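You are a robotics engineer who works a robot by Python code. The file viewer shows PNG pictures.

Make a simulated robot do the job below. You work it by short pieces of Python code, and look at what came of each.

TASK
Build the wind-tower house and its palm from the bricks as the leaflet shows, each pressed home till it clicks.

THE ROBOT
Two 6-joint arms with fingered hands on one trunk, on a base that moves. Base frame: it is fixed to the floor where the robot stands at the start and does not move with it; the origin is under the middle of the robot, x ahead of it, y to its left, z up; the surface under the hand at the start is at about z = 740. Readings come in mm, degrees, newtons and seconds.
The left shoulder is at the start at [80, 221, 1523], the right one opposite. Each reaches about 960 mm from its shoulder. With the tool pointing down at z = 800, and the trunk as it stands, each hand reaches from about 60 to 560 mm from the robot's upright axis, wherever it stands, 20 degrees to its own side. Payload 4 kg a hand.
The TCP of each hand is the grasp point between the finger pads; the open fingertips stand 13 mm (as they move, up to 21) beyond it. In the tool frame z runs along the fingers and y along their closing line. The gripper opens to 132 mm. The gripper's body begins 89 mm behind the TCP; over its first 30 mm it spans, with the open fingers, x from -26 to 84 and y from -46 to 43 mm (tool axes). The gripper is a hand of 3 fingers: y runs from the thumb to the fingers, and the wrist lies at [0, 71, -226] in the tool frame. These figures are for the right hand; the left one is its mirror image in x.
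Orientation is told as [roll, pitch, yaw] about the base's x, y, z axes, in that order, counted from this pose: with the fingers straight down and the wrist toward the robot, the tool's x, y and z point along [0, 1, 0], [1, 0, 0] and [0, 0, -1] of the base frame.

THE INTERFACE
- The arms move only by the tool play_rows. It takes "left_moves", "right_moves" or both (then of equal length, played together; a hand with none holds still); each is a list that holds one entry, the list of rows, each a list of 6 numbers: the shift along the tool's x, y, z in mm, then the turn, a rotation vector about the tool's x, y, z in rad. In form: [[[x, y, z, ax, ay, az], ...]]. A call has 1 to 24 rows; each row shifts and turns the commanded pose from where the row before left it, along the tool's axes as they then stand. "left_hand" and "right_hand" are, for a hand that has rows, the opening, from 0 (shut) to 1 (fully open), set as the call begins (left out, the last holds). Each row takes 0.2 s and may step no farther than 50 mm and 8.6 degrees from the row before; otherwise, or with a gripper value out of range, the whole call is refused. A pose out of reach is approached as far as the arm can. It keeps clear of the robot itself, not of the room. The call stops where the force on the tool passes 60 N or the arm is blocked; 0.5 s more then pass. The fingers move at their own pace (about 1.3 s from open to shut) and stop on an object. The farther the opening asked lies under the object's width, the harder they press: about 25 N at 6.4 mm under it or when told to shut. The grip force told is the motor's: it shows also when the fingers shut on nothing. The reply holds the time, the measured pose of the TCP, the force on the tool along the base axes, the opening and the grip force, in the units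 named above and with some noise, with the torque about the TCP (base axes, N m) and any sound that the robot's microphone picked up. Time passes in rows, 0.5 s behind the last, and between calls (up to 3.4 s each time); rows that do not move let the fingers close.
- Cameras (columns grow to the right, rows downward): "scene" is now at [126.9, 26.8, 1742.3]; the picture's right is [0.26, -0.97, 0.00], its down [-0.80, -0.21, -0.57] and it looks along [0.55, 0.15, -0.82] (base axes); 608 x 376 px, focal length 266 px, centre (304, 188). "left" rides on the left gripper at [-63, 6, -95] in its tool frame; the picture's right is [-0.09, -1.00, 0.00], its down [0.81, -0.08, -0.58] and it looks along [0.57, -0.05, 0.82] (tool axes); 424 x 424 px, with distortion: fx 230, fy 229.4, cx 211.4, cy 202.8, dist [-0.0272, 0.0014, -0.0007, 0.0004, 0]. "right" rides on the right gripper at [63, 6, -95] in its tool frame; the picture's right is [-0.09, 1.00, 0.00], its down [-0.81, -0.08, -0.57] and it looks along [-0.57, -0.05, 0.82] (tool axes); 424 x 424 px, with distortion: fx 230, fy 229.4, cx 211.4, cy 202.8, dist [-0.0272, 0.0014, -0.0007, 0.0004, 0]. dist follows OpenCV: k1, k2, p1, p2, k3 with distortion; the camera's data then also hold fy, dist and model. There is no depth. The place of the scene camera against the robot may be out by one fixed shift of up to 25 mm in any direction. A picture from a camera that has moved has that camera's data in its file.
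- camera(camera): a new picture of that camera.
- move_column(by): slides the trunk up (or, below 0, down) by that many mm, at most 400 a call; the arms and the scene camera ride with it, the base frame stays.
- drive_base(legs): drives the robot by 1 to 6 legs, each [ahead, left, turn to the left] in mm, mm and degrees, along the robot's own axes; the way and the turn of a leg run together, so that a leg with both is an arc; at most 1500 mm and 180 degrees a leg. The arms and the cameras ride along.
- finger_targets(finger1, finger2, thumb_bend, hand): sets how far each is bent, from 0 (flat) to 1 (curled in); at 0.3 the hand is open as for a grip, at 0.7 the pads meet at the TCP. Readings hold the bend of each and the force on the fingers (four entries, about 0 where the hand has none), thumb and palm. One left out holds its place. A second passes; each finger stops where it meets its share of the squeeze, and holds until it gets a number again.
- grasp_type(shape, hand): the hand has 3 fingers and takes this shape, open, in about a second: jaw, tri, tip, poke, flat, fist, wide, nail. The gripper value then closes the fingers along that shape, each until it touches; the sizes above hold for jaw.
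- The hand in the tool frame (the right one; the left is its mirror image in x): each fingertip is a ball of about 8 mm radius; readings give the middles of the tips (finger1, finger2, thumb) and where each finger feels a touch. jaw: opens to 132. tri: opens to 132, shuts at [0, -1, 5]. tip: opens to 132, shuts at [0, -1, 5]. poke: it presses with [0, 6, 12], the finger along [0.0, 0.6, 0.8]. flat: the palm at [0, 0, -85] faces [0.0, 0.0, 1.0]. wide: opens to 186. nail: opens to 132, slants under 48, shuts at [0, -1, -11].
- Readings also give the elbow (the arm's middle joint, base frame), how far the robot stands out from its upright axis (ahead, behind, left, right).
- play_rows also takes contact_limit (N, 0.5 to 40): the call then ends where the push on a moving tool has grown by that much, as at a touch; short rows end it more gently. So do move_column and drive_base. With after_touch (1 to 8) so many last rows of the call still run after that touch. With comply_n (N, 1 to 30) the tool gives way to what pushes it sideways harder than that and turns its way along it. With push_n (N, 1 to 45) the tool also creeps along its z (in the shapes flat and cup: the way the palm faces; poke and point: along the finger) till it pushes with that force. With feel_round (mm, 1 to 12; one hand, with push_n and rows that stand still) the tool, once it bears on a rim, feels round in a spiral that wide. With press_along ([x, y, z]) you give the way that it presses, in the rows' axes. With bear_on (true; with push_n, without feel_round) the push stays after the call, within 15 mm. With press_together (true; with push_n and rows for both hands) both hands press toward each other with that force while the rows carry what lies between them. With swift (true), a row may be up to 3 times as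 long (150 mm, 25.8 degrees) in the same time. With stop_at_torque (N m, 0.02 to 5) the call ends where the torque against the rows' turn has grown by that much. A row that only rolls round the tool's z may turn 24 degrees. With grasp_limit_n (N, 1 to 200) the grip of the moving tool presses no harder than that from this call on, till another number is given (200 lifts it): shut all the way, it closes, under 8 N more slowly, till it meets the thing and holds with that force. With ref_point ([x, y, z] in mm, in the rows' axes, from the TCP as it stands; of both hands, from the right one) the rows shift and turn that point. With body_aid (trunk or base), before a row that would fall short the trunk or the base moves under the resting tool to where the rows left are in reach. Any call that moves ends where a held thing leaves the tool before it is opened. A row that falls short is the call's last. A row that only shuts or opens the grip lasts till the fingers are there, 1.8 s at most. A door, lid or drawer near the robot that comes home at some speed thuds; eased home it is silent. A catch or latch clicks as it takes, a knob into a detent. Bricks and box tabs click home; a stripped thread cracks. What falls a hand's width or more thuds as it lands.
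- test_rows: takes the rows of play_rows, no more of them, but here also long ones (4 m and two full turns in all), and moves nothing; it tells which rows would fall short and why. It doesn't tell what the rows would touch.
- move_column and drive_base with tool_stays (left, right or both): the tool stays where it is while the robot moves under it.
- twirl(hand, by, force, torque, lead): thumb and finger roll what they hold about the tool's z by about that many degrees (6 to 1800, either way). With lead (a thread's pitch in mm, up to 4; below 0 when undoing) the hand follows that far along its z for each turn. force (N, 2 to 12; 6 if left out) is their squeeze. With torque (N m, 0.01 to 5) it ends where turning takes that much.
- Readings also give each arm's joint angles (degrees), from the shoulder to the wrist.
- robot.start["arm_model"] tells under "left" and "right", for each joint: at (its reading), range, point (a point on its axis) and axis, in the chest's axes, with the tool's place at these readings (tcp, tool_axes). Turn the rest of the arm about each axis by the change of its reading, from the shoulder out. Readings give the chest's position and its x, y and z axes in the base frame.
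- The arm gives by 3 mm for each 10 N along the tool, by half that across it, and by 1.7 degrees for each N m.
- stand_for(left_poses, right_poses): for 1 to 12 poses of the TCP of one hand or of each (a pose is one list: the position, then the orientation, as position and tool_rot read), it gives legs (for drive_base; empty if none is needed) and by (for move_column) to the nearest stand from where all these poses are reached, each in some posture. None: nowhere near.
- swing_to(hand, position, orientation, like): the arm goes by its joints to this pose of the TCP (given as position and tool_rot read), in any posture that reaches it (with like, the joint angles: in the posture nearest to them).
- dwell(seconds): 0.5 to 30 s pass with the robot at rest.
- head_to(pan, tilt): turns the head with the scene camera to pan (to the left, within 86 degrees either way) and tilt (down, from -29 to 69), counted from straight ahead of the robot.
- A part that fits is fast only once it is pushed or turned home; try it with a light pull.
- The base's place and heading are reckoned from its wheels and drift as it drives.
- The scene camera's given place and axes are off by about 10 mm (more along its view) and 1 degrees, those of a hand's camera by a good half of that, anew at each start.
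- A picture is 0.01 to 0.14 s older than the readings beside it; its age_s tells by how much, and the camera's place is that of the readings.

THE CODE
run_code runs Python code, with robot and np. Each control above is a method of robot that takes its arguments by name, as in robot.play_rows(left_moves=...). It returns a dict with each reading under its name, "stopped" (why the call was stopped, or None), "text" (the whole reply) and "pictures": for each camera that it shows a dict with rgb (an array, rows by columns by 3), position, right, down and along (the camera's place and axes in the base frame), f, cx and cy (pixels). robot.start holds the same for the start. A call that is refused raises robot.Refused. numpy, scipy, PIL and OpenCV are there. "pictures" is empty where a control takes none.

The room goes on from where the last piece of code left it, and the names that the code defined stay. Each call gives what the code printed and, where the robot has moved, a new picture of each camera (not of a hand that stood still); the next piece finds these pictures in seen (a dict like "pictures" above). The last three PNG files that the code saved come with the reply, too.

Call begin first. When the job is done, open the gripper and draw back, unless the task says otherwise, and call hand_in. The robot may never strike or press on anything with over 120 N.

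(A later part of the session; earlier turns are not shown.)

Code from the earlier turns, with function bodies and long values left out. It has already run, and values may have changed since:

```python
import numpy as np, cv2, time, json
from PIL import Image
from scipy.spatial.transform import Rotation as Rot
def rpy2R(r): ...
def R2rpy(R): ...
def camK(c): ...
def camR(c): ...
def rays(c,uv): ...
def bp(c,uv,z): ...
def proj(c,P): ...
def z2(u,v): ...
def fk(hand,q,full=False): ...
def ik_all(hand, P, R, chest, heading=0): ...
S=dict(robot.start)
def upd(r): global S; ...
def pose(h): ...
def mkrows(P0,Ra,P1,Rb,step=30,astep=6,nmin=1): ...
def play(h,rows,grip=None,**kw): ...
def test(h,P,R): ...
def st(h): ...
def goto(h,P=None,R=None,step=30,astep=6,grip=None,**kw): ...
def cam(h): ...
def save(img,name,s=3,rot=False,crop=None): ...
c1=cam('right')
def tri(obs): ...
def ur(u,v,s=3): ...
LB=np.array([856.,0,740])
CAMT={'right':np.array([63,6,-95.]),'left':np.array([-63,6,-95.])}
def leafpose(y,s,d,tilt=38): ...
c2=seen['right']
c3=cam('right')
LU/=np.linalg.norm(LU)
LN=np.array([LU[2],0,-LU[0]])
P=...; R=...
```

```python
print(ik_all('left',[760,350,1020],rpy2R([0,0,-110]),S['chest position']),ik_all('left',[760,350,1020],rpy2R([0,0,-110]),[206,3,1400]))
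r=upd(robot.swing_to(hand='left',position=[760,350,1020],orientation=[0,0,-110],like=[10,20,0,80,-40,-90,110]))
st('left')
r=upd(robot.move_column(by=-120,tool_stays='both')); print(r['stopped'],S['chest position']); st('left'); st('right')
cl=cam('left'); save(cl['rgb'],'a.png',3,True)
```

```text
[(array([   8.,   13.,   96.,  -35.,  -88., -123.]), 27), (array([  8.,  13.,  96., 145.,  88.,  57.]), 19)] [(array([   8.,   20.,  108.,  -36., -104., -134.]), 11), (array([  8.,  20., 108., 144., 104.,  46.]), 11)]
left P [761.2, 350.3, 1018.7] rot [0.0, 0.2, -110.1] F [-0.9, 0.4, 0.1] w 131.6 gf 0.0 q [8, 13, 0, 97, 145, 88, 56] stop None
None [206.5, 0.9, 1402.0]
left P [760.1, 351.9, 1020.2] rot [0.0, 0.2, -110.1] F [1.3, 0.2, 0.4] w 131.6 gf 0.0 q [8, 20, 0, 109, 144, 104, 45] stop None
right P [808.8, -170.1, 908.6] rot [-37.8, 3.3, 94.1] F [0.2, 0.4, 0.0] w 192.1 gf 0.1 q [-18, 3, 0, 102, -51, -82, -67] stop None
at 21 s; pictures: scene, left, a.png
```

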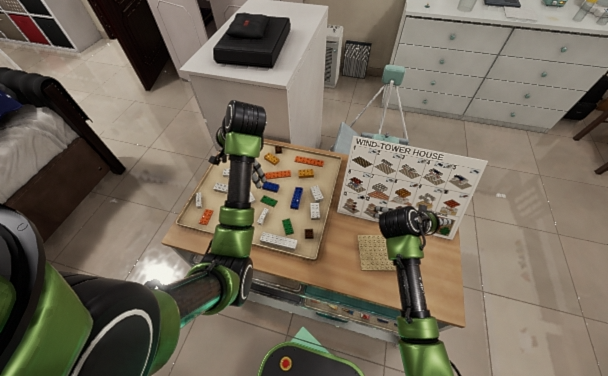

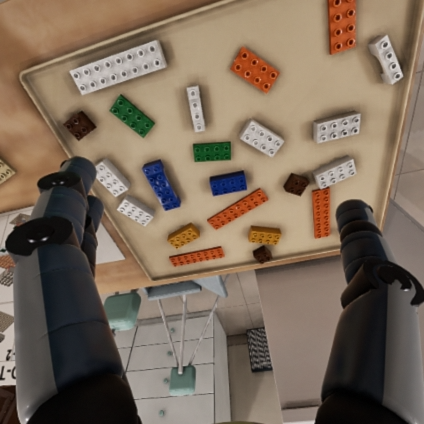

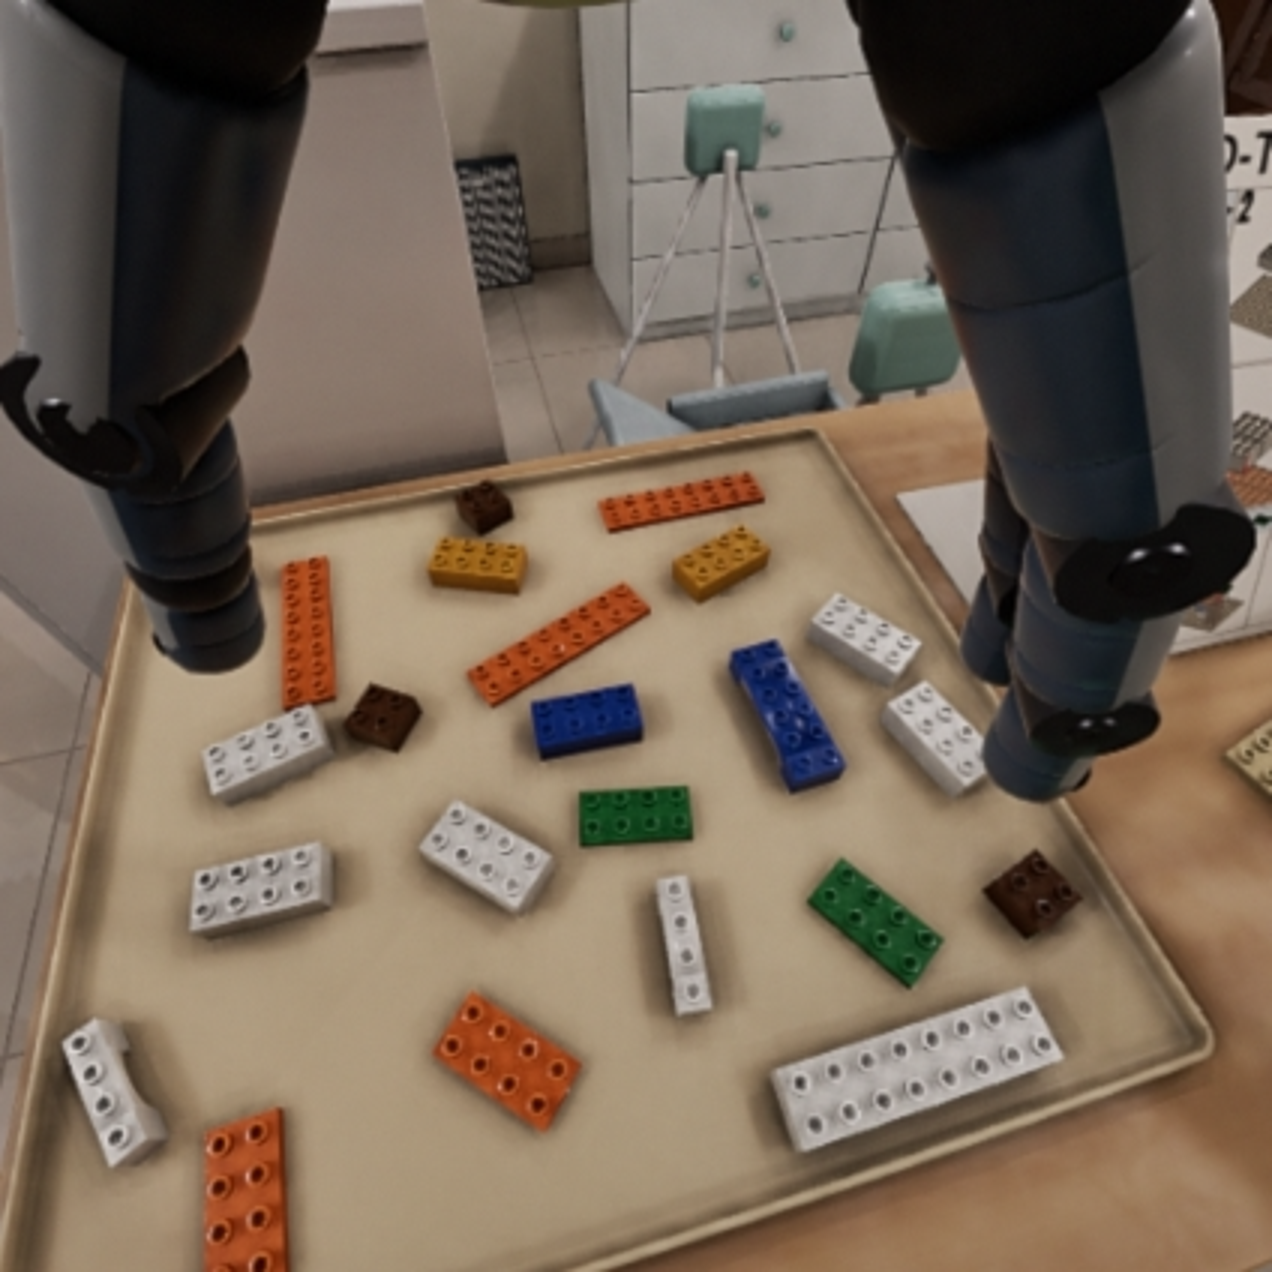

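```python
cl0=cl
goto('right',[680,-330,1000],[0,0,110]); 
r=upd(robot.grasp_type(shape='jaw',hand='right'))
goto('right',[600,-480,1000],[0,0,110]); st('right')
def leafposeL(y,s,d,tilt=25):
    R=Rot.from_euler('y',-tilt,degrees=True).as_matrix()@rpy2R([0,0,-95])
    C=LB+LU*s+np.array([0,y,0])-LN*d
    return C-R@CAMT['left'],R
for y,s,d in [(-20,239,145),(-190,239,145),(-300,239,145),(-300,147,145),(-20,147,145),(-20,65,145),(-300,65,145)]:
    P,R=leafposeL(y,s,d,25); print(P.round(),ik_all('left',P,R,S['chest position']),ik_all('left',P,R,[206,-150,1400]))
```

```text
right P [600.2, -480.2, 1000.4] rot [0.1, -0.2, 109.9] F [0.4, 0.2, 0.4] w 131.8 gf 0.1 q [33, 5, 0, 126, -22, -96, -153] stop None
[946. -20. 960.] [(array([-29.,  47.,  47., -48., -91., -59.]), 24), (array([-29.,  47.,  47., 132.,  91., 121.]), 24)] [(array([-16.,  35.,  70., -46., -89., -76.]), 26), (array([-16.,  35.,  70., 134.,  89., 104.]), 26)]
[ 946. -190.  960.] [] [(array([-30.,  49.,  43., -48., -92., -57.]), 23), (array([-30.,  49.,  43., 132.,  92., 123.]), 23)]
[ 946. -300.  960.] [] []
[ 900. -300.  880.] [] []
[900. -20. 880.] [(array([-31.,  39.,  48., -48., -89., -53.]), 26), (array([-31.,  39.,  48., 132.,  89., 127.]), 26)] [(array([-17.,  26.,  71., -46., -85., -69.]), 30), (array([-17.,  26.,  71., 134.,  85., 111.]), 30)]
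[860. -20. 809.] [(array([-33.,  34.,  44., -48., -84., -45.]), 31), (array([-33.,  34.,  44., 132.,  84., 135.]), 31)] [(array([-19.,  20.,  68., -47., -80., -62.]), 35), (array([-19.,  20.,  68., 133.,  80., 118.]), 31)]
[ 860. -300.  809.] [] []
at 26 s; pictures: scene, right
```

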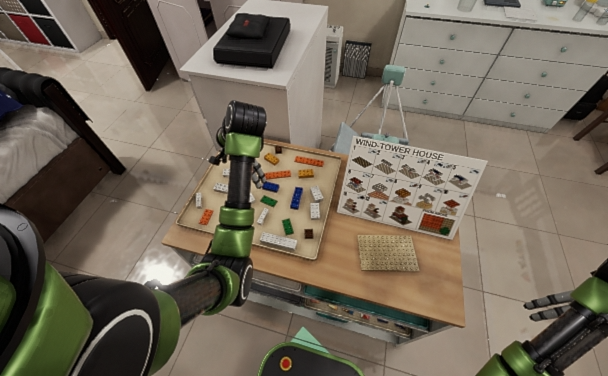

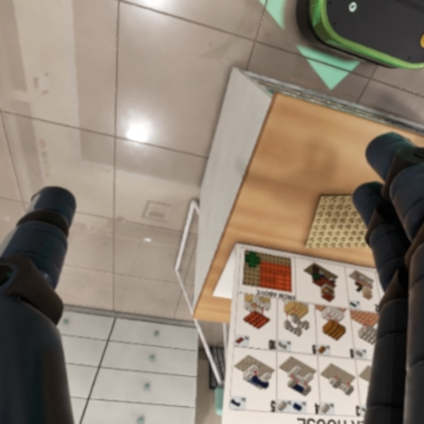

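```python
sol=ik_all('left',[720,300,1000],rpy2R([0,0,-110]),S['chest position']); print(sol)
r=upd(robot.swing_to(hand='left',position=[720,300,1000],orientation=[0,0,-110],like=[0,18,0,110,-36,-104,-130])); st('left')
r=upd(robot.drive_base(legs=[[30,-250,0]],contact_limit=15))
print(r['stopped'],S['robot x, y, heading'],S['chest position']); st('left')
r=upd(robot.grasp_type(shape='wide',hand='left'))
```

```text
[(array([   2.,   13.,  114.,  -38., -106., -130.]), 9), (array([  2.,  13., 114., 142., 106.,  50.]), 9)]
left P [720.4, 298.6, 999.8] rot [0.0, 0.0, -109.9] F [0.2, 0.1, -0.5] w 131.6 gf 0.1 q [2, 12, 0, 116, -38, -107, -130] stop None
None [230.0, -250.6, -0.6] [233.0, -248.7, 1402.1]
left P [746.5, 51.2, 1000.4] rot [0.0, 0.0, -109.8] F [-0.1, -0.6, 0.0] w 131.6 gf 0.0 q [2, 12, 0, 116, -39, -107, -130] stop None
at 39 s; pictures: scene, right, left
```

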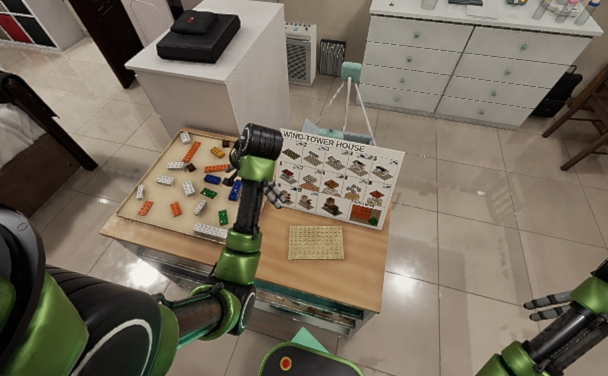

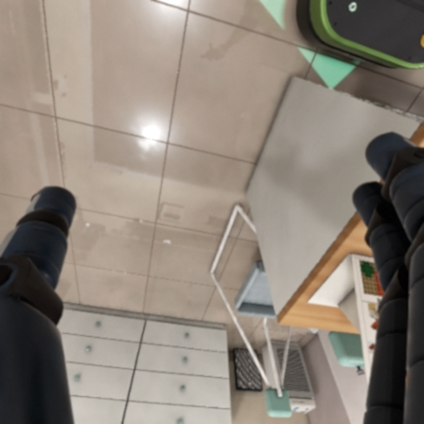

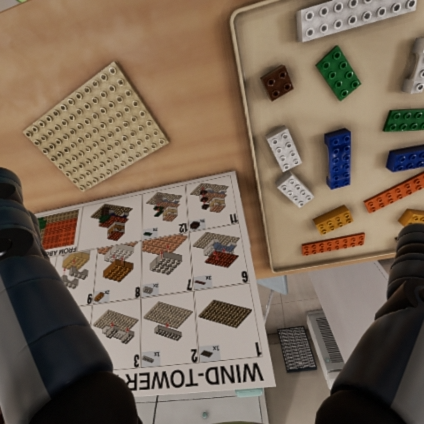

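```python
LV=[]
for y,s,d in [(-60,150,200),(-200,150,200)]:
    P,R=leafposeL(y,s,d); print(test('left',P,R).split('\n')[0])
    goto('left',P,R); st('left'); LV.append(cam('left'))
save(LV[0]['rgb'],'a.png',3,True); save(LV[1]['rgb'],'b.png',3,True)
```

```text
every row is in reach
left P [854.1, -59.2, 907.7] rot [25.0, 2.2, -94.6] F [0.0, -1.8, -0.7] w 185.5 gf 0.0 q [-13, 12, 0, 96, -45, -89, -80] stop None
every row is in reach
left P [856.0, -199.2, 909.1] rot [25.1, 2.1, -94.8] F [0.1, -0.1, -0.1] w 185.5 gf 0.1 q [-28, 19, 0, 85, -49, -98, -67] stop None
at 42 s; pictures: scene, left, a.png, b.png
```

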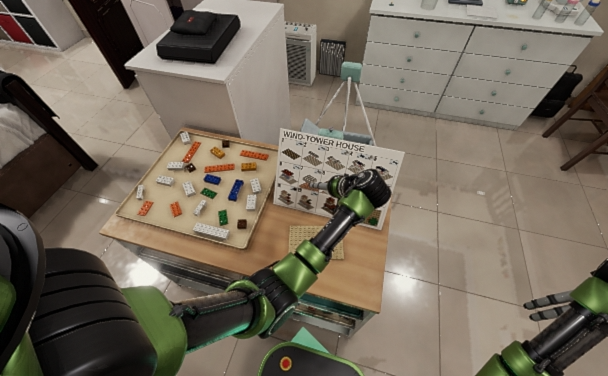

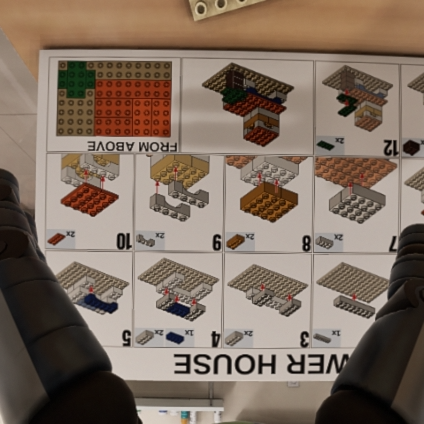

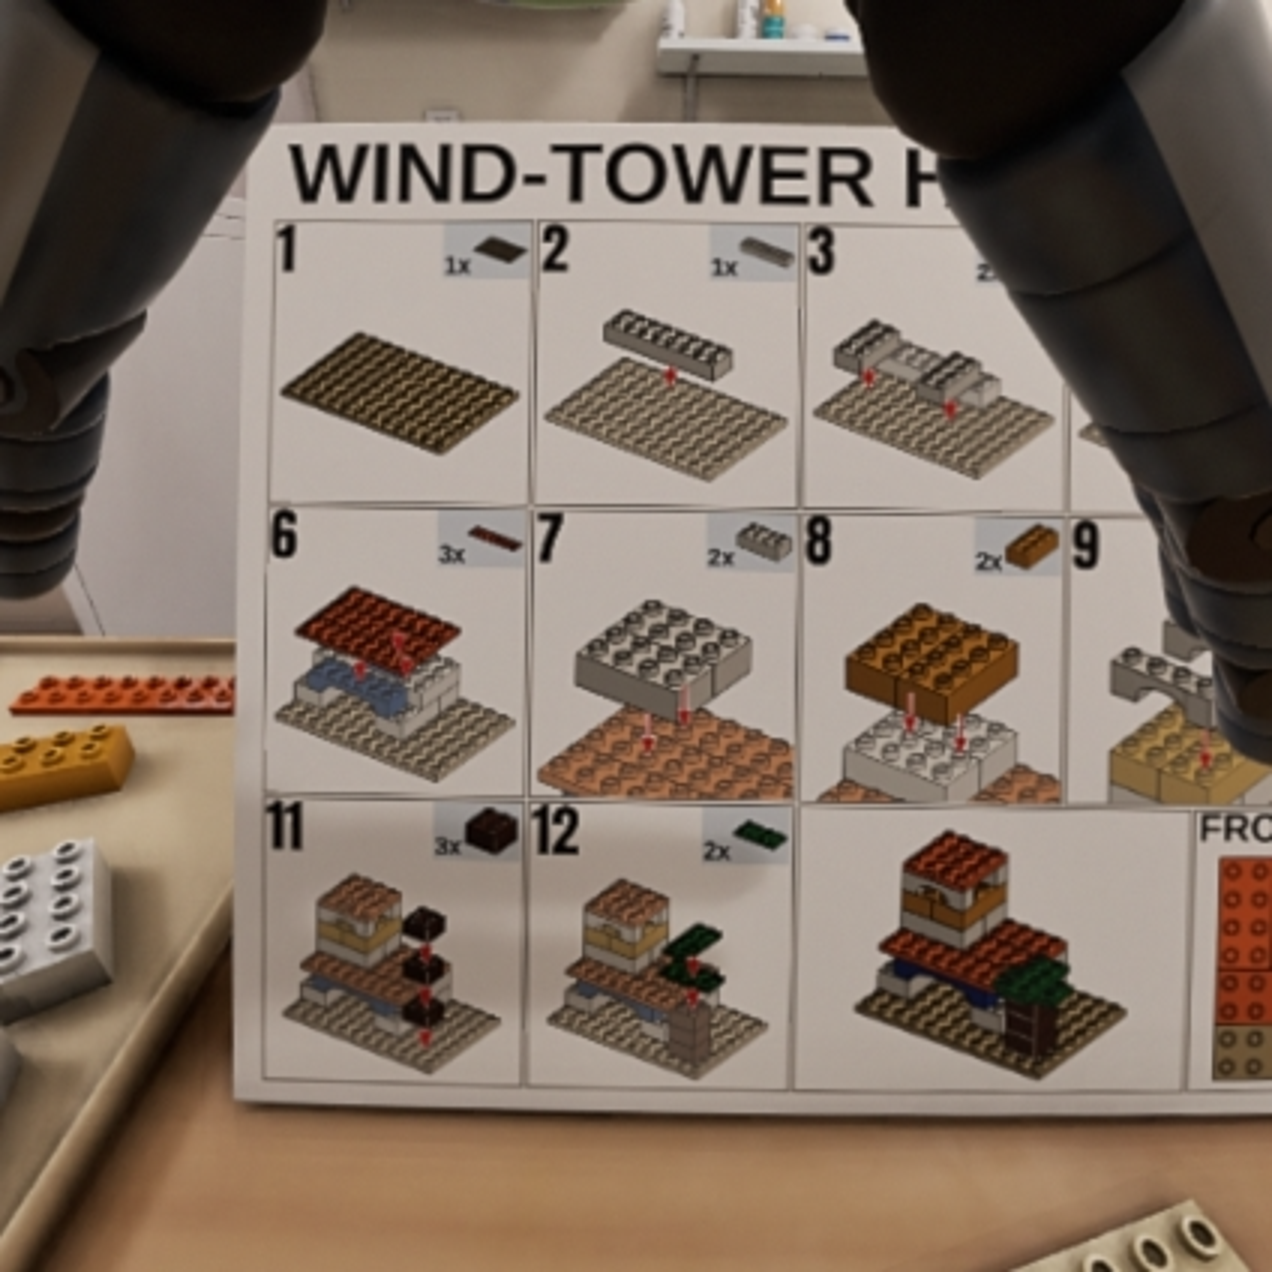

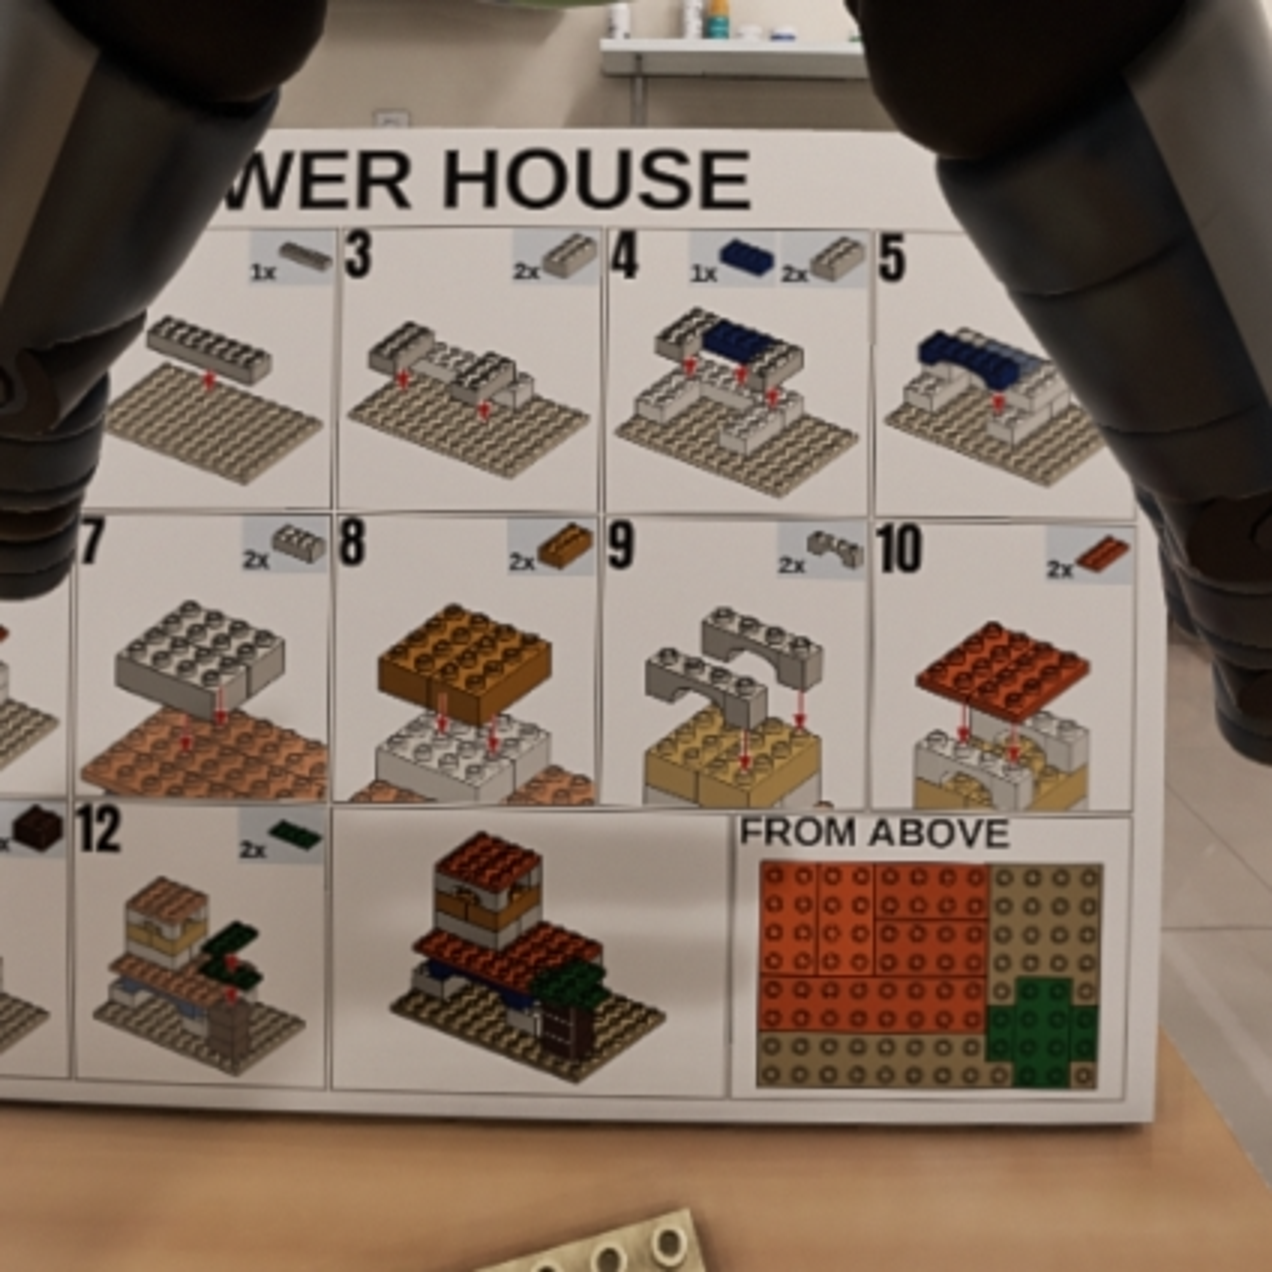

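```python
for a,b in [((803,223),(336,228)),((800,510),(334,512)),((797,802),(330,803)),((792,1088),(328,1088)),((1066,515),(602,517)),((1187,1092),(728,1098))]:
    X,e=tri([(LV[0],ur(*a)),(LV[1],ur(*b))]); print(X,e,'off',((X-LB)@LN).round(1),'s',((X-LB)@LU).round(1))
P,R=leafposeL(0,0,145)
print([((P+R@np.array(t)-LB)@LN).round(1) for t in S['left_fingertips']])
```

```text
[ 997.8 -108.3  979.4] [[-0.0, 0.0], [-0.0, -0.0]] off 4.7 s 278.2
[ 957.6 -107.6  904.1] [[-0.0, 0.2], [-0.0, -0.2]] off 7.1 s 192.9
[ 914.  -106.8  828.6] [[0.0, 0.0], [0.0, -0.0]] off 6.5 s 105.7
[ 870.9 -105.8  754.2] [[-0.0, -0.3], [-0.0, 0.2]] off 5.9 s 19.7
[ 957.1 -188.   902.9] [[0.0, -0.2], [0.0, 0.2]] off 7.2 s 191.6
[ 869.4 -225.9  752.5] [[0.0, 0.1], [-0.0, -0.1]] off 5.5 s 17.5
[np.float64(-53.6), np.float64(-40.1), np.float64(-37.8)]
at 42 s; pictures: none, as the robot has not moved
```

```python
def rectify(c,y,s,w=90,h=92,sc_=8,off=6):
    yy,ss=np.meshgrid(y+w/2-np.arange(int(w*sc_))/sc_, s+h/2-np.arange(int(h*sc_))/sc_)
    X=LB+LN*off+LU*ss[...,None]+np.array([0,1,0])*yy[...,None]
    uv=proj(c,X.reshape(-1,3)).reshape(*yy.shape,2).astype(np.float32)
    return cv2.remap(c['rgb'],uv[...,0],uv[...,1],cv2.INTER_LANCZOS4)
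PV={}
for n,y,s in [(5,-305,230),(4,-228,230),(3,-148,230),(2,-67,230),(6,14,145),(7,-67,145)]:
    P,R=leafposeL(y,s,135); t=test('left',P,R).split('\n')[0]
    if 'every' not in t: print(n,t); continue
    goto('left',P,R,contact_limit=8); PV[n]=(cam('left'),y,s)
    print(n,S['left_position'],S['stopped'])
def enh(a): return np.clip(a.astype(float)*1.25,0,255).astype(np.uint8)
Image.fromarray(enh(np.hstack([rectify(*PV[n]) for n in (2,3)]))).save('a.png')
Image.fromarray(enh(np.hstack([rectify(*PV[n]) for n in (4,5) if n in PV]))).save('b.png')
Image.fromarray(enh(np.hstack([rectify(*PV[n]) for n in (6,7)]))).save('c.png')
```

```text
5 [951.0, -302.7, 947.0] None
4 [948.3, -227.2, 949.3] None
3 [952.1, -149.2, 947.3] None
2 [950.1, -64.0, 949.9] None
6 [906.9, 14.4, 871.0] None
7 [906.0, -67.7, 873.2] None
at 69 s; pictures: scene, left, a.png, b.png, c.png
```

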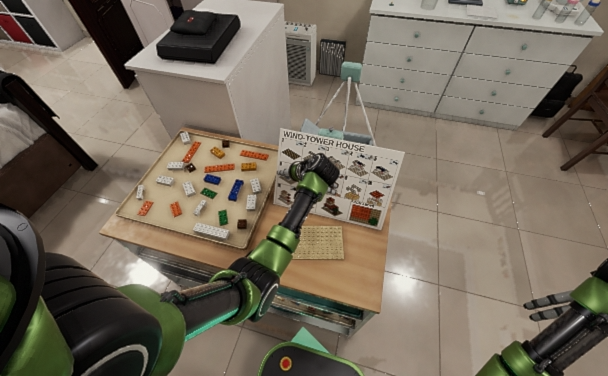

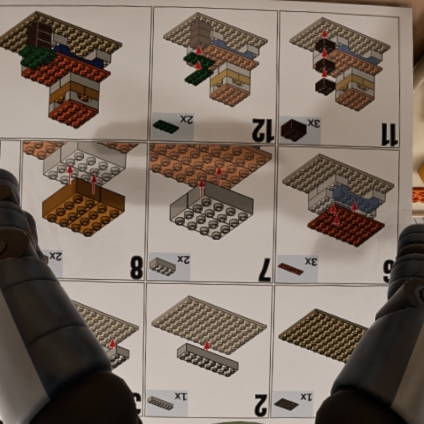

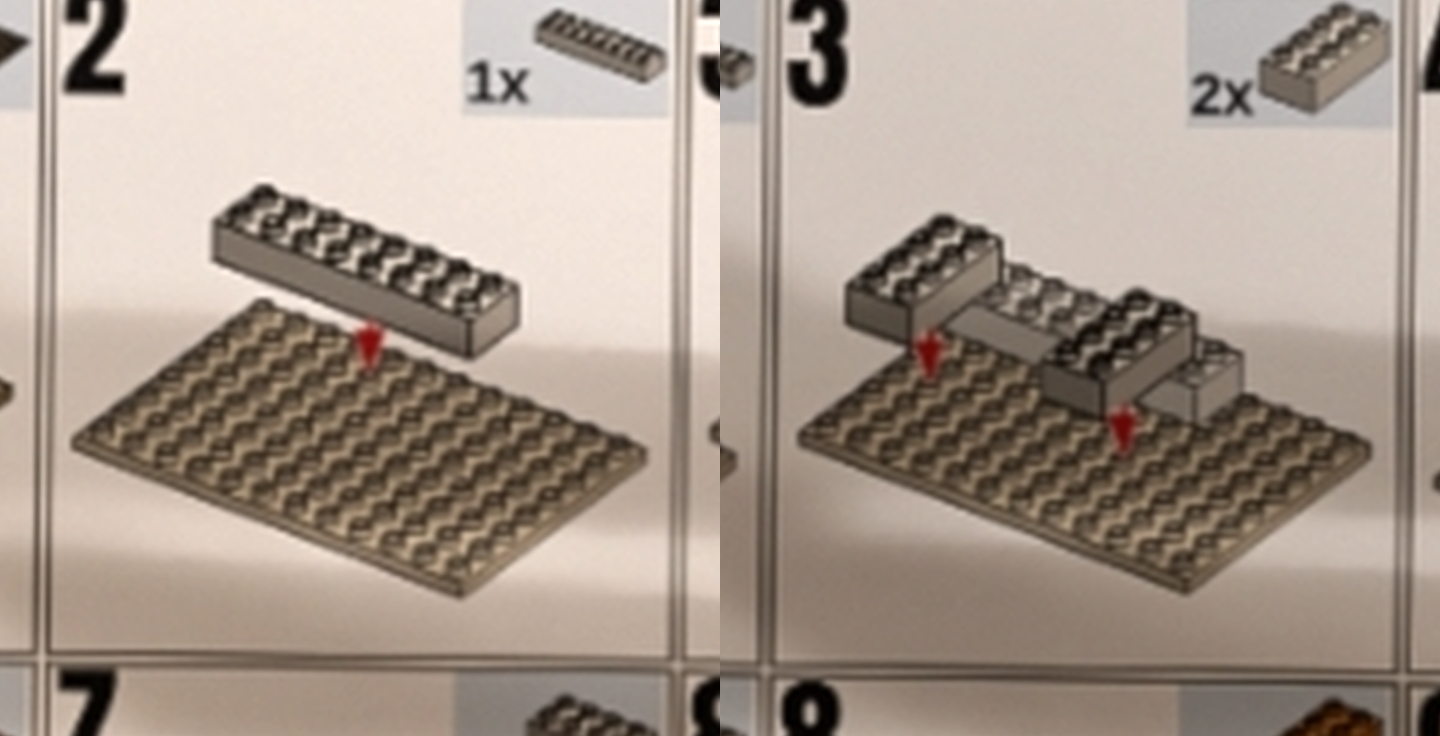

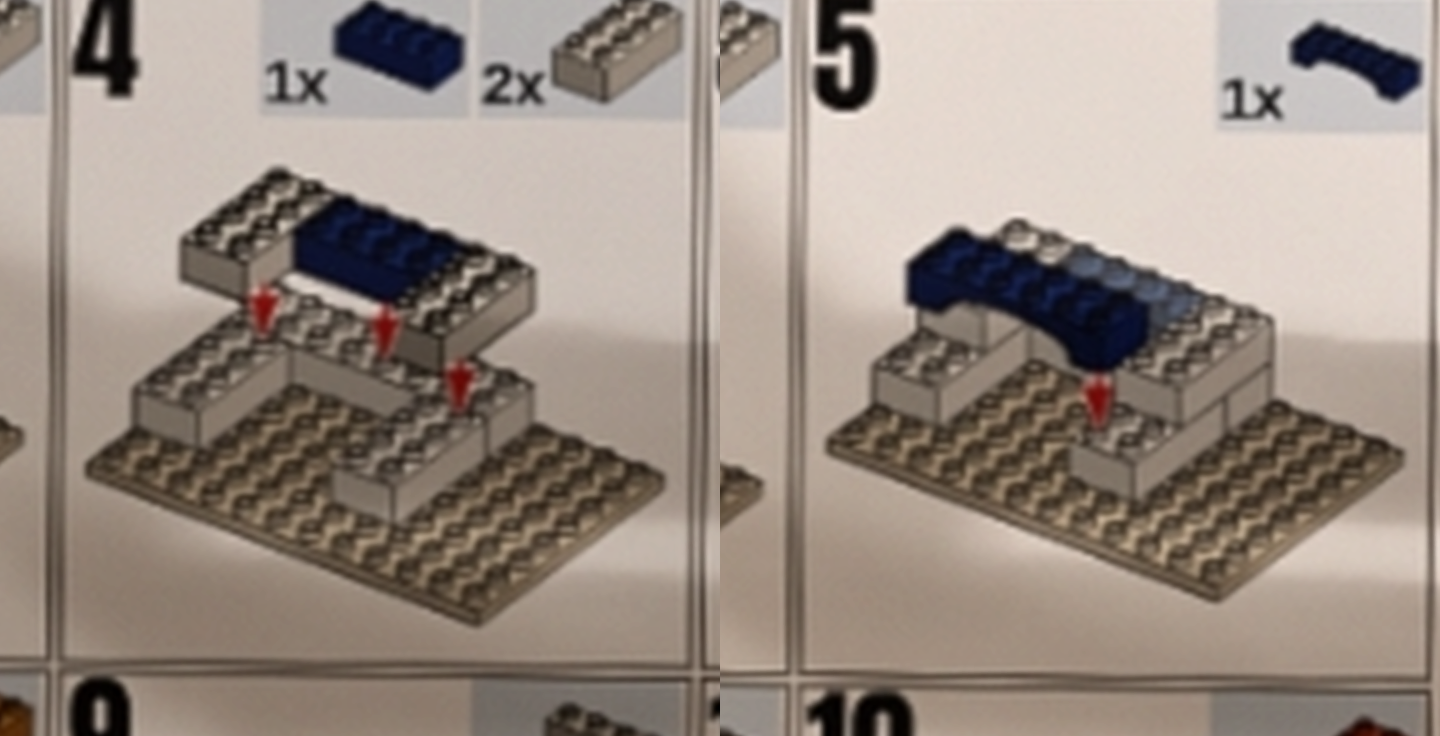

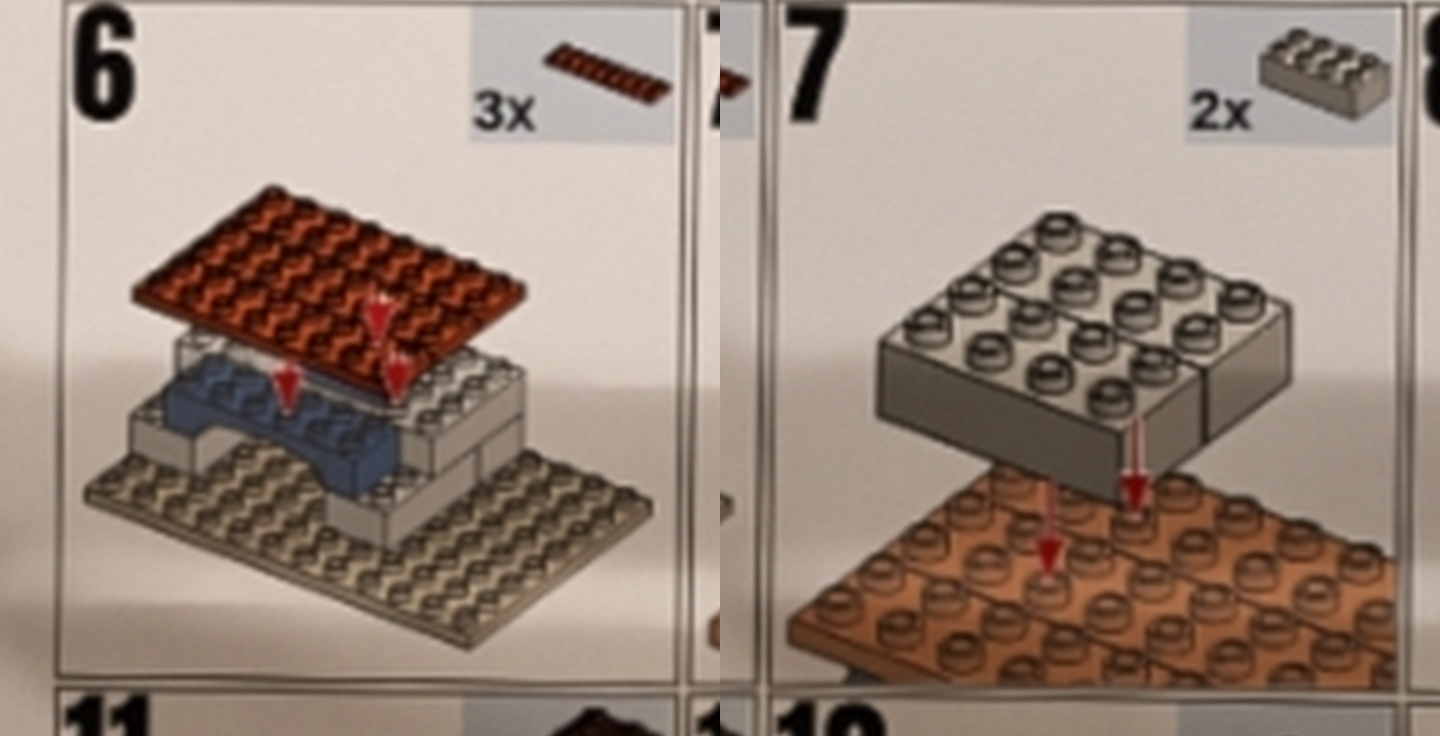

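```python
for n,y,s in [(8,-148,145),(9,-228,145),(10,-305,145),('A',-285,65),('F',-165,65),(12,-67,65),(11,5,65)]:
    P,R=leafposeL(y,s,135); t=test('left',P,R).split('\n')[0]
    if 'every' not in t: print(n,t); continue
    goto('left',P,R,contact_limit=8); PV[n]=(cam('left'),y,s)
    print(n,S['left_position'],S['stopped'])
P,R=leafposeL(-60,150,260); goto('left',P,R)
Image.fromarray(enh(np.hstack([rectify(*PV[n],sc_=6) for n in (8,9,10)]))).save('a.png')
Image.fromarray(enh(np.hstack([rectify(*PV[n],sc_=9) for n in (11,12)]))).save('b.png')
Image.fromarray(enh(np.hstack([rectify(*PV[n],w=110,sc_=8) for n in ('F','A')]))).save('c.png')
```

```text
8 [911.0, -149.1, 873.6] None
9 [907.0, -227.5, 872.0] None
10 [909.5, -304.7, 873.8] None
A [865.0, -283.3, 805.9] None
F [868.9, -165.6, 803.3] None
12 [869.8, -68.1, 800.4] None
11 [867.3, 6.6, 805.6] None
at 99 s; pictures: scene, left, a.png, b.png, c.png
```

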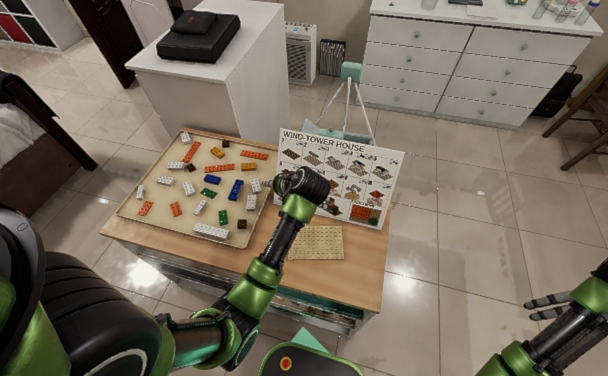

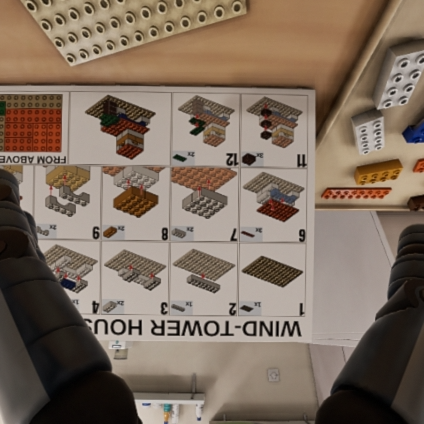

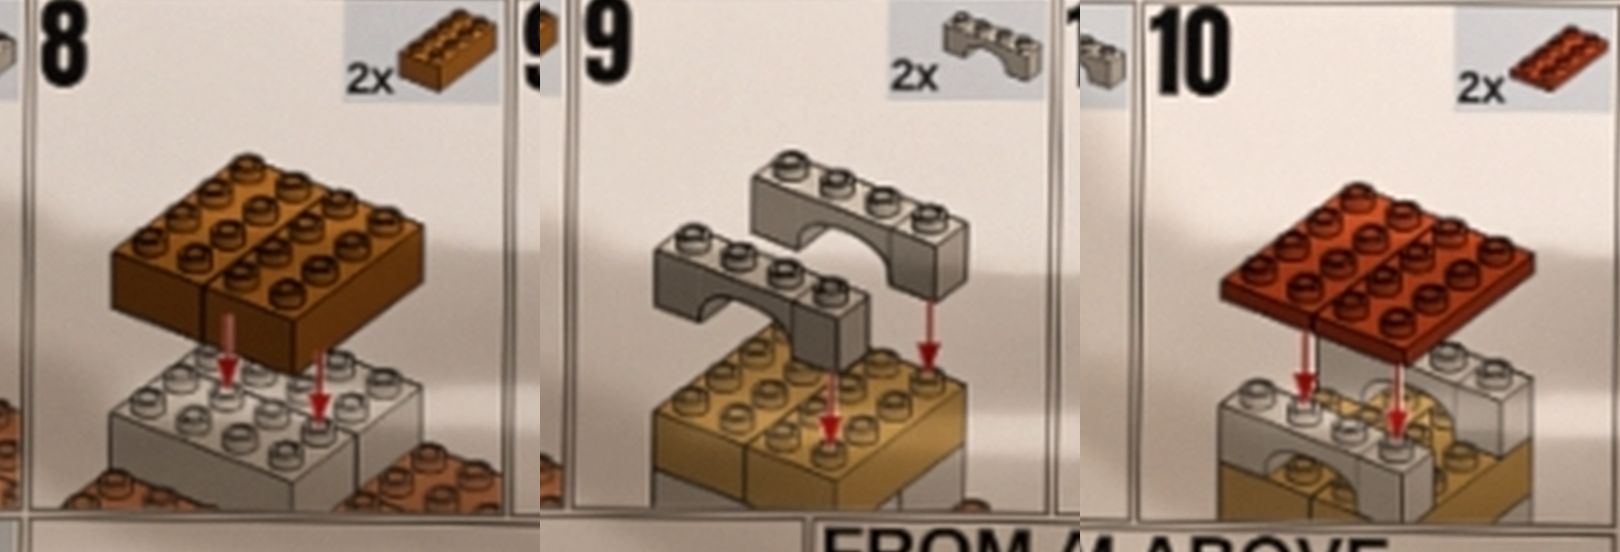

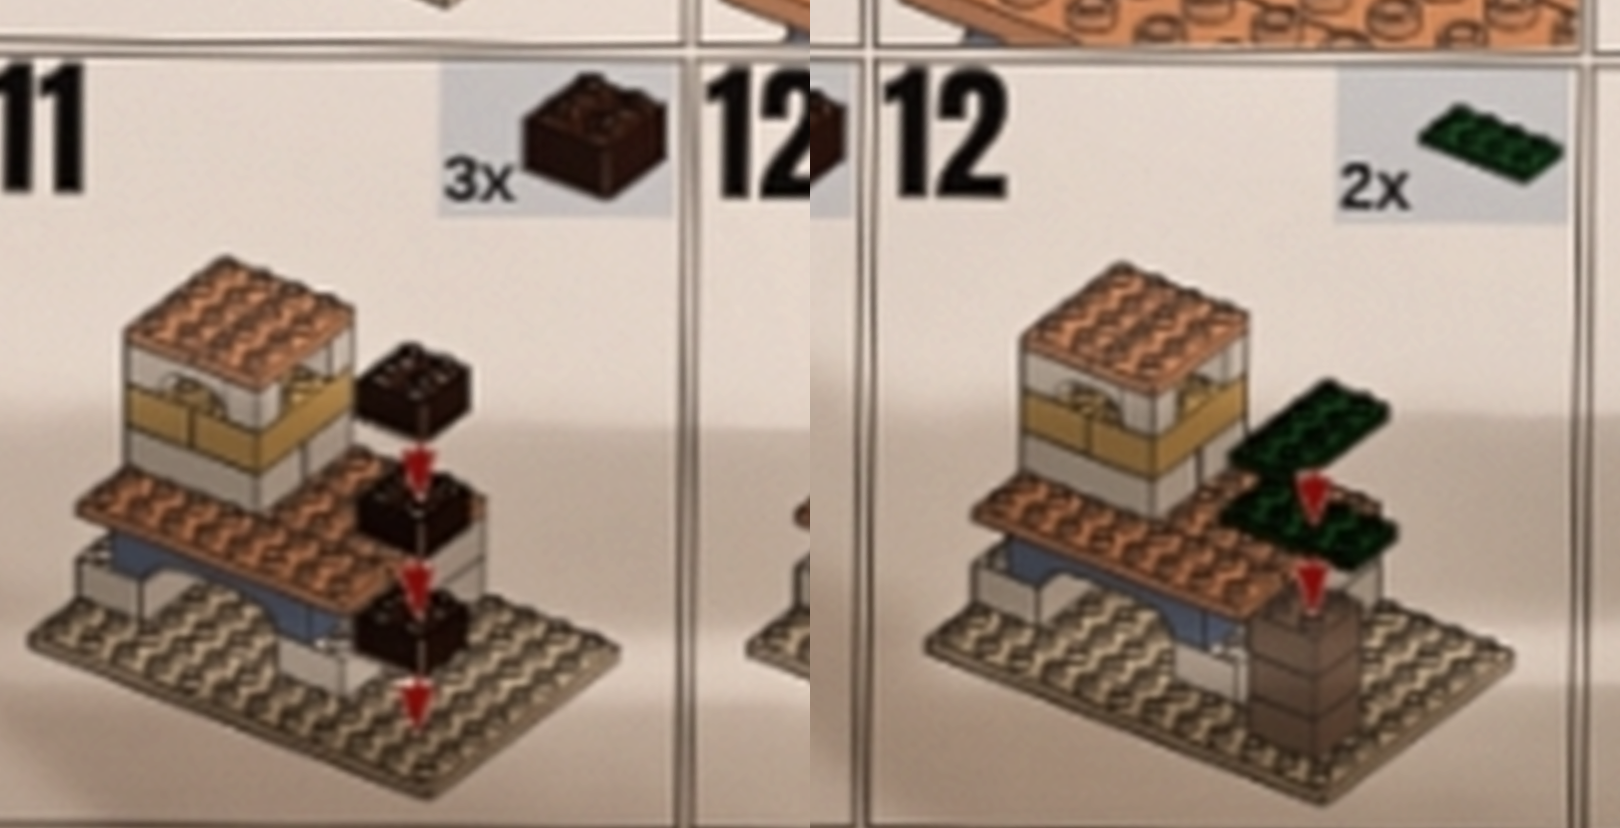

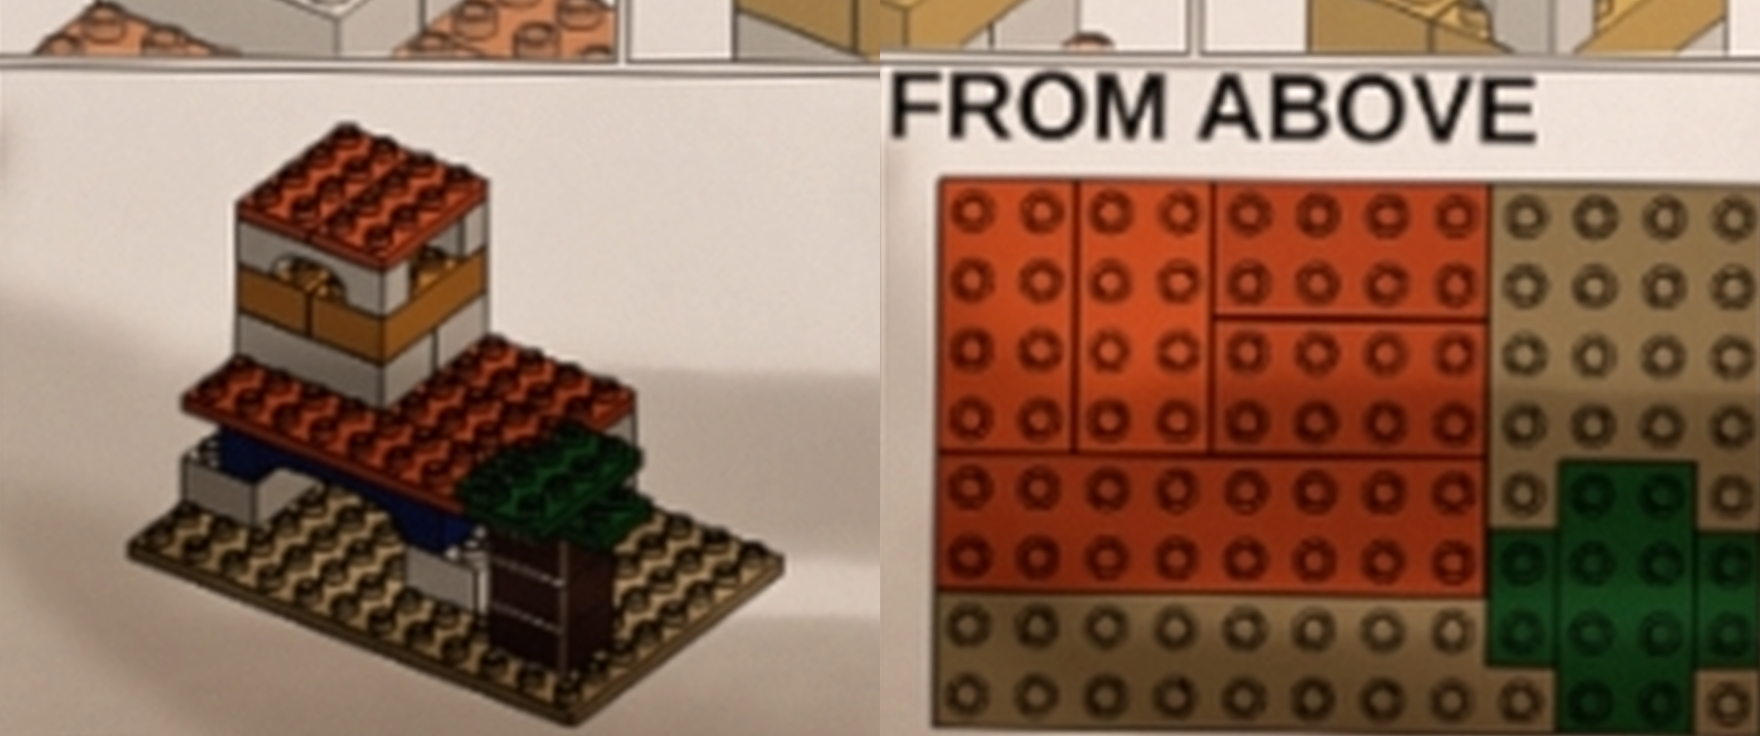

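```python
goto('left',[740,-130,880],[0,0,-110]); r=upd(robot.grasp_type(shape='jaw',hand='left'))
goto('left',[745,-135,810],[0,0,-110]); st('left')
c=cam('left'); save(c['rgb'],'a.png',3)
L=[]
for i in range(6):
    r=upd(robot.dwell(seconds=0.5)); L.append(r['left_position']+r['left_tool_rot']+r['left_wrist_force'])
print(np.array(L)); 
for i in range(3):
    c=cam('left'); print(c['position'],c['right'],c['along'])
```

```text
left P [744.5, -134.5, 809.2] rot [-0.3, 0.1, -110.1] F [0.0, 1.0, -0.5] w 131.7 gf 0.0 q [-23, 10, 0, 86, -40, -96, -92] stop None
[[ 7.443e+02 -1.344e+02  8.094e+02 -3.000e-01  1.000e-01 -1.100e+02
   4.000e-01  2.000e-01  2.000e-01]
 [ 7.443e+02 -1.344e+02  8.094e+02 -3.000e-01  1.000e-01 -1.101e+02
  -2.000e-01 -8.000e-01  0.000e+00]
 [ 7.443e+02 -1.344e+02  8.094e+02 -3.000e-01  1.000e-01 -1.100e+02
   7.000e-01  7.000e-01  5.000e-01]
 [ 7.443e+02 -1.344e+02  8.094e+02 -3.000e-01  1.000e-01 -1.101e+02
   6.000e-01  4.000e-01 -6.000e-01]
 [ 7.443e+02 -1.344e+02  8.094e+02 -3.000e-01  1.000e-01 -1.100e+02
   1.000e-01  0.000e+00 -3.000e-01]
 [ 7.443e+02 -1.344e+02  8.094e+02 -3.000e-01  1.000e-01 -1.100e+02
   6.000e-01  1.000e-01  8.000e-01]]
[ 685.3 -119.8  905. ] [ 2.545e-01  9.670e-01 -1.000e-04] [ 0.553  -0.1456 -0.8204]
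[ 685.3 -119.8  905. ] [ 2.545e-01  9.670e-01 -1.000e-04] [ 0.553  -0.1456 -0.8204]
[ 685.3 -119.8  905. ] [ 2.545e-01  9.670e-01 -1.000e-04] [ 0.553  -0.1456 -0.8204]
at 107 s; pictures: scene, left, a.png
```

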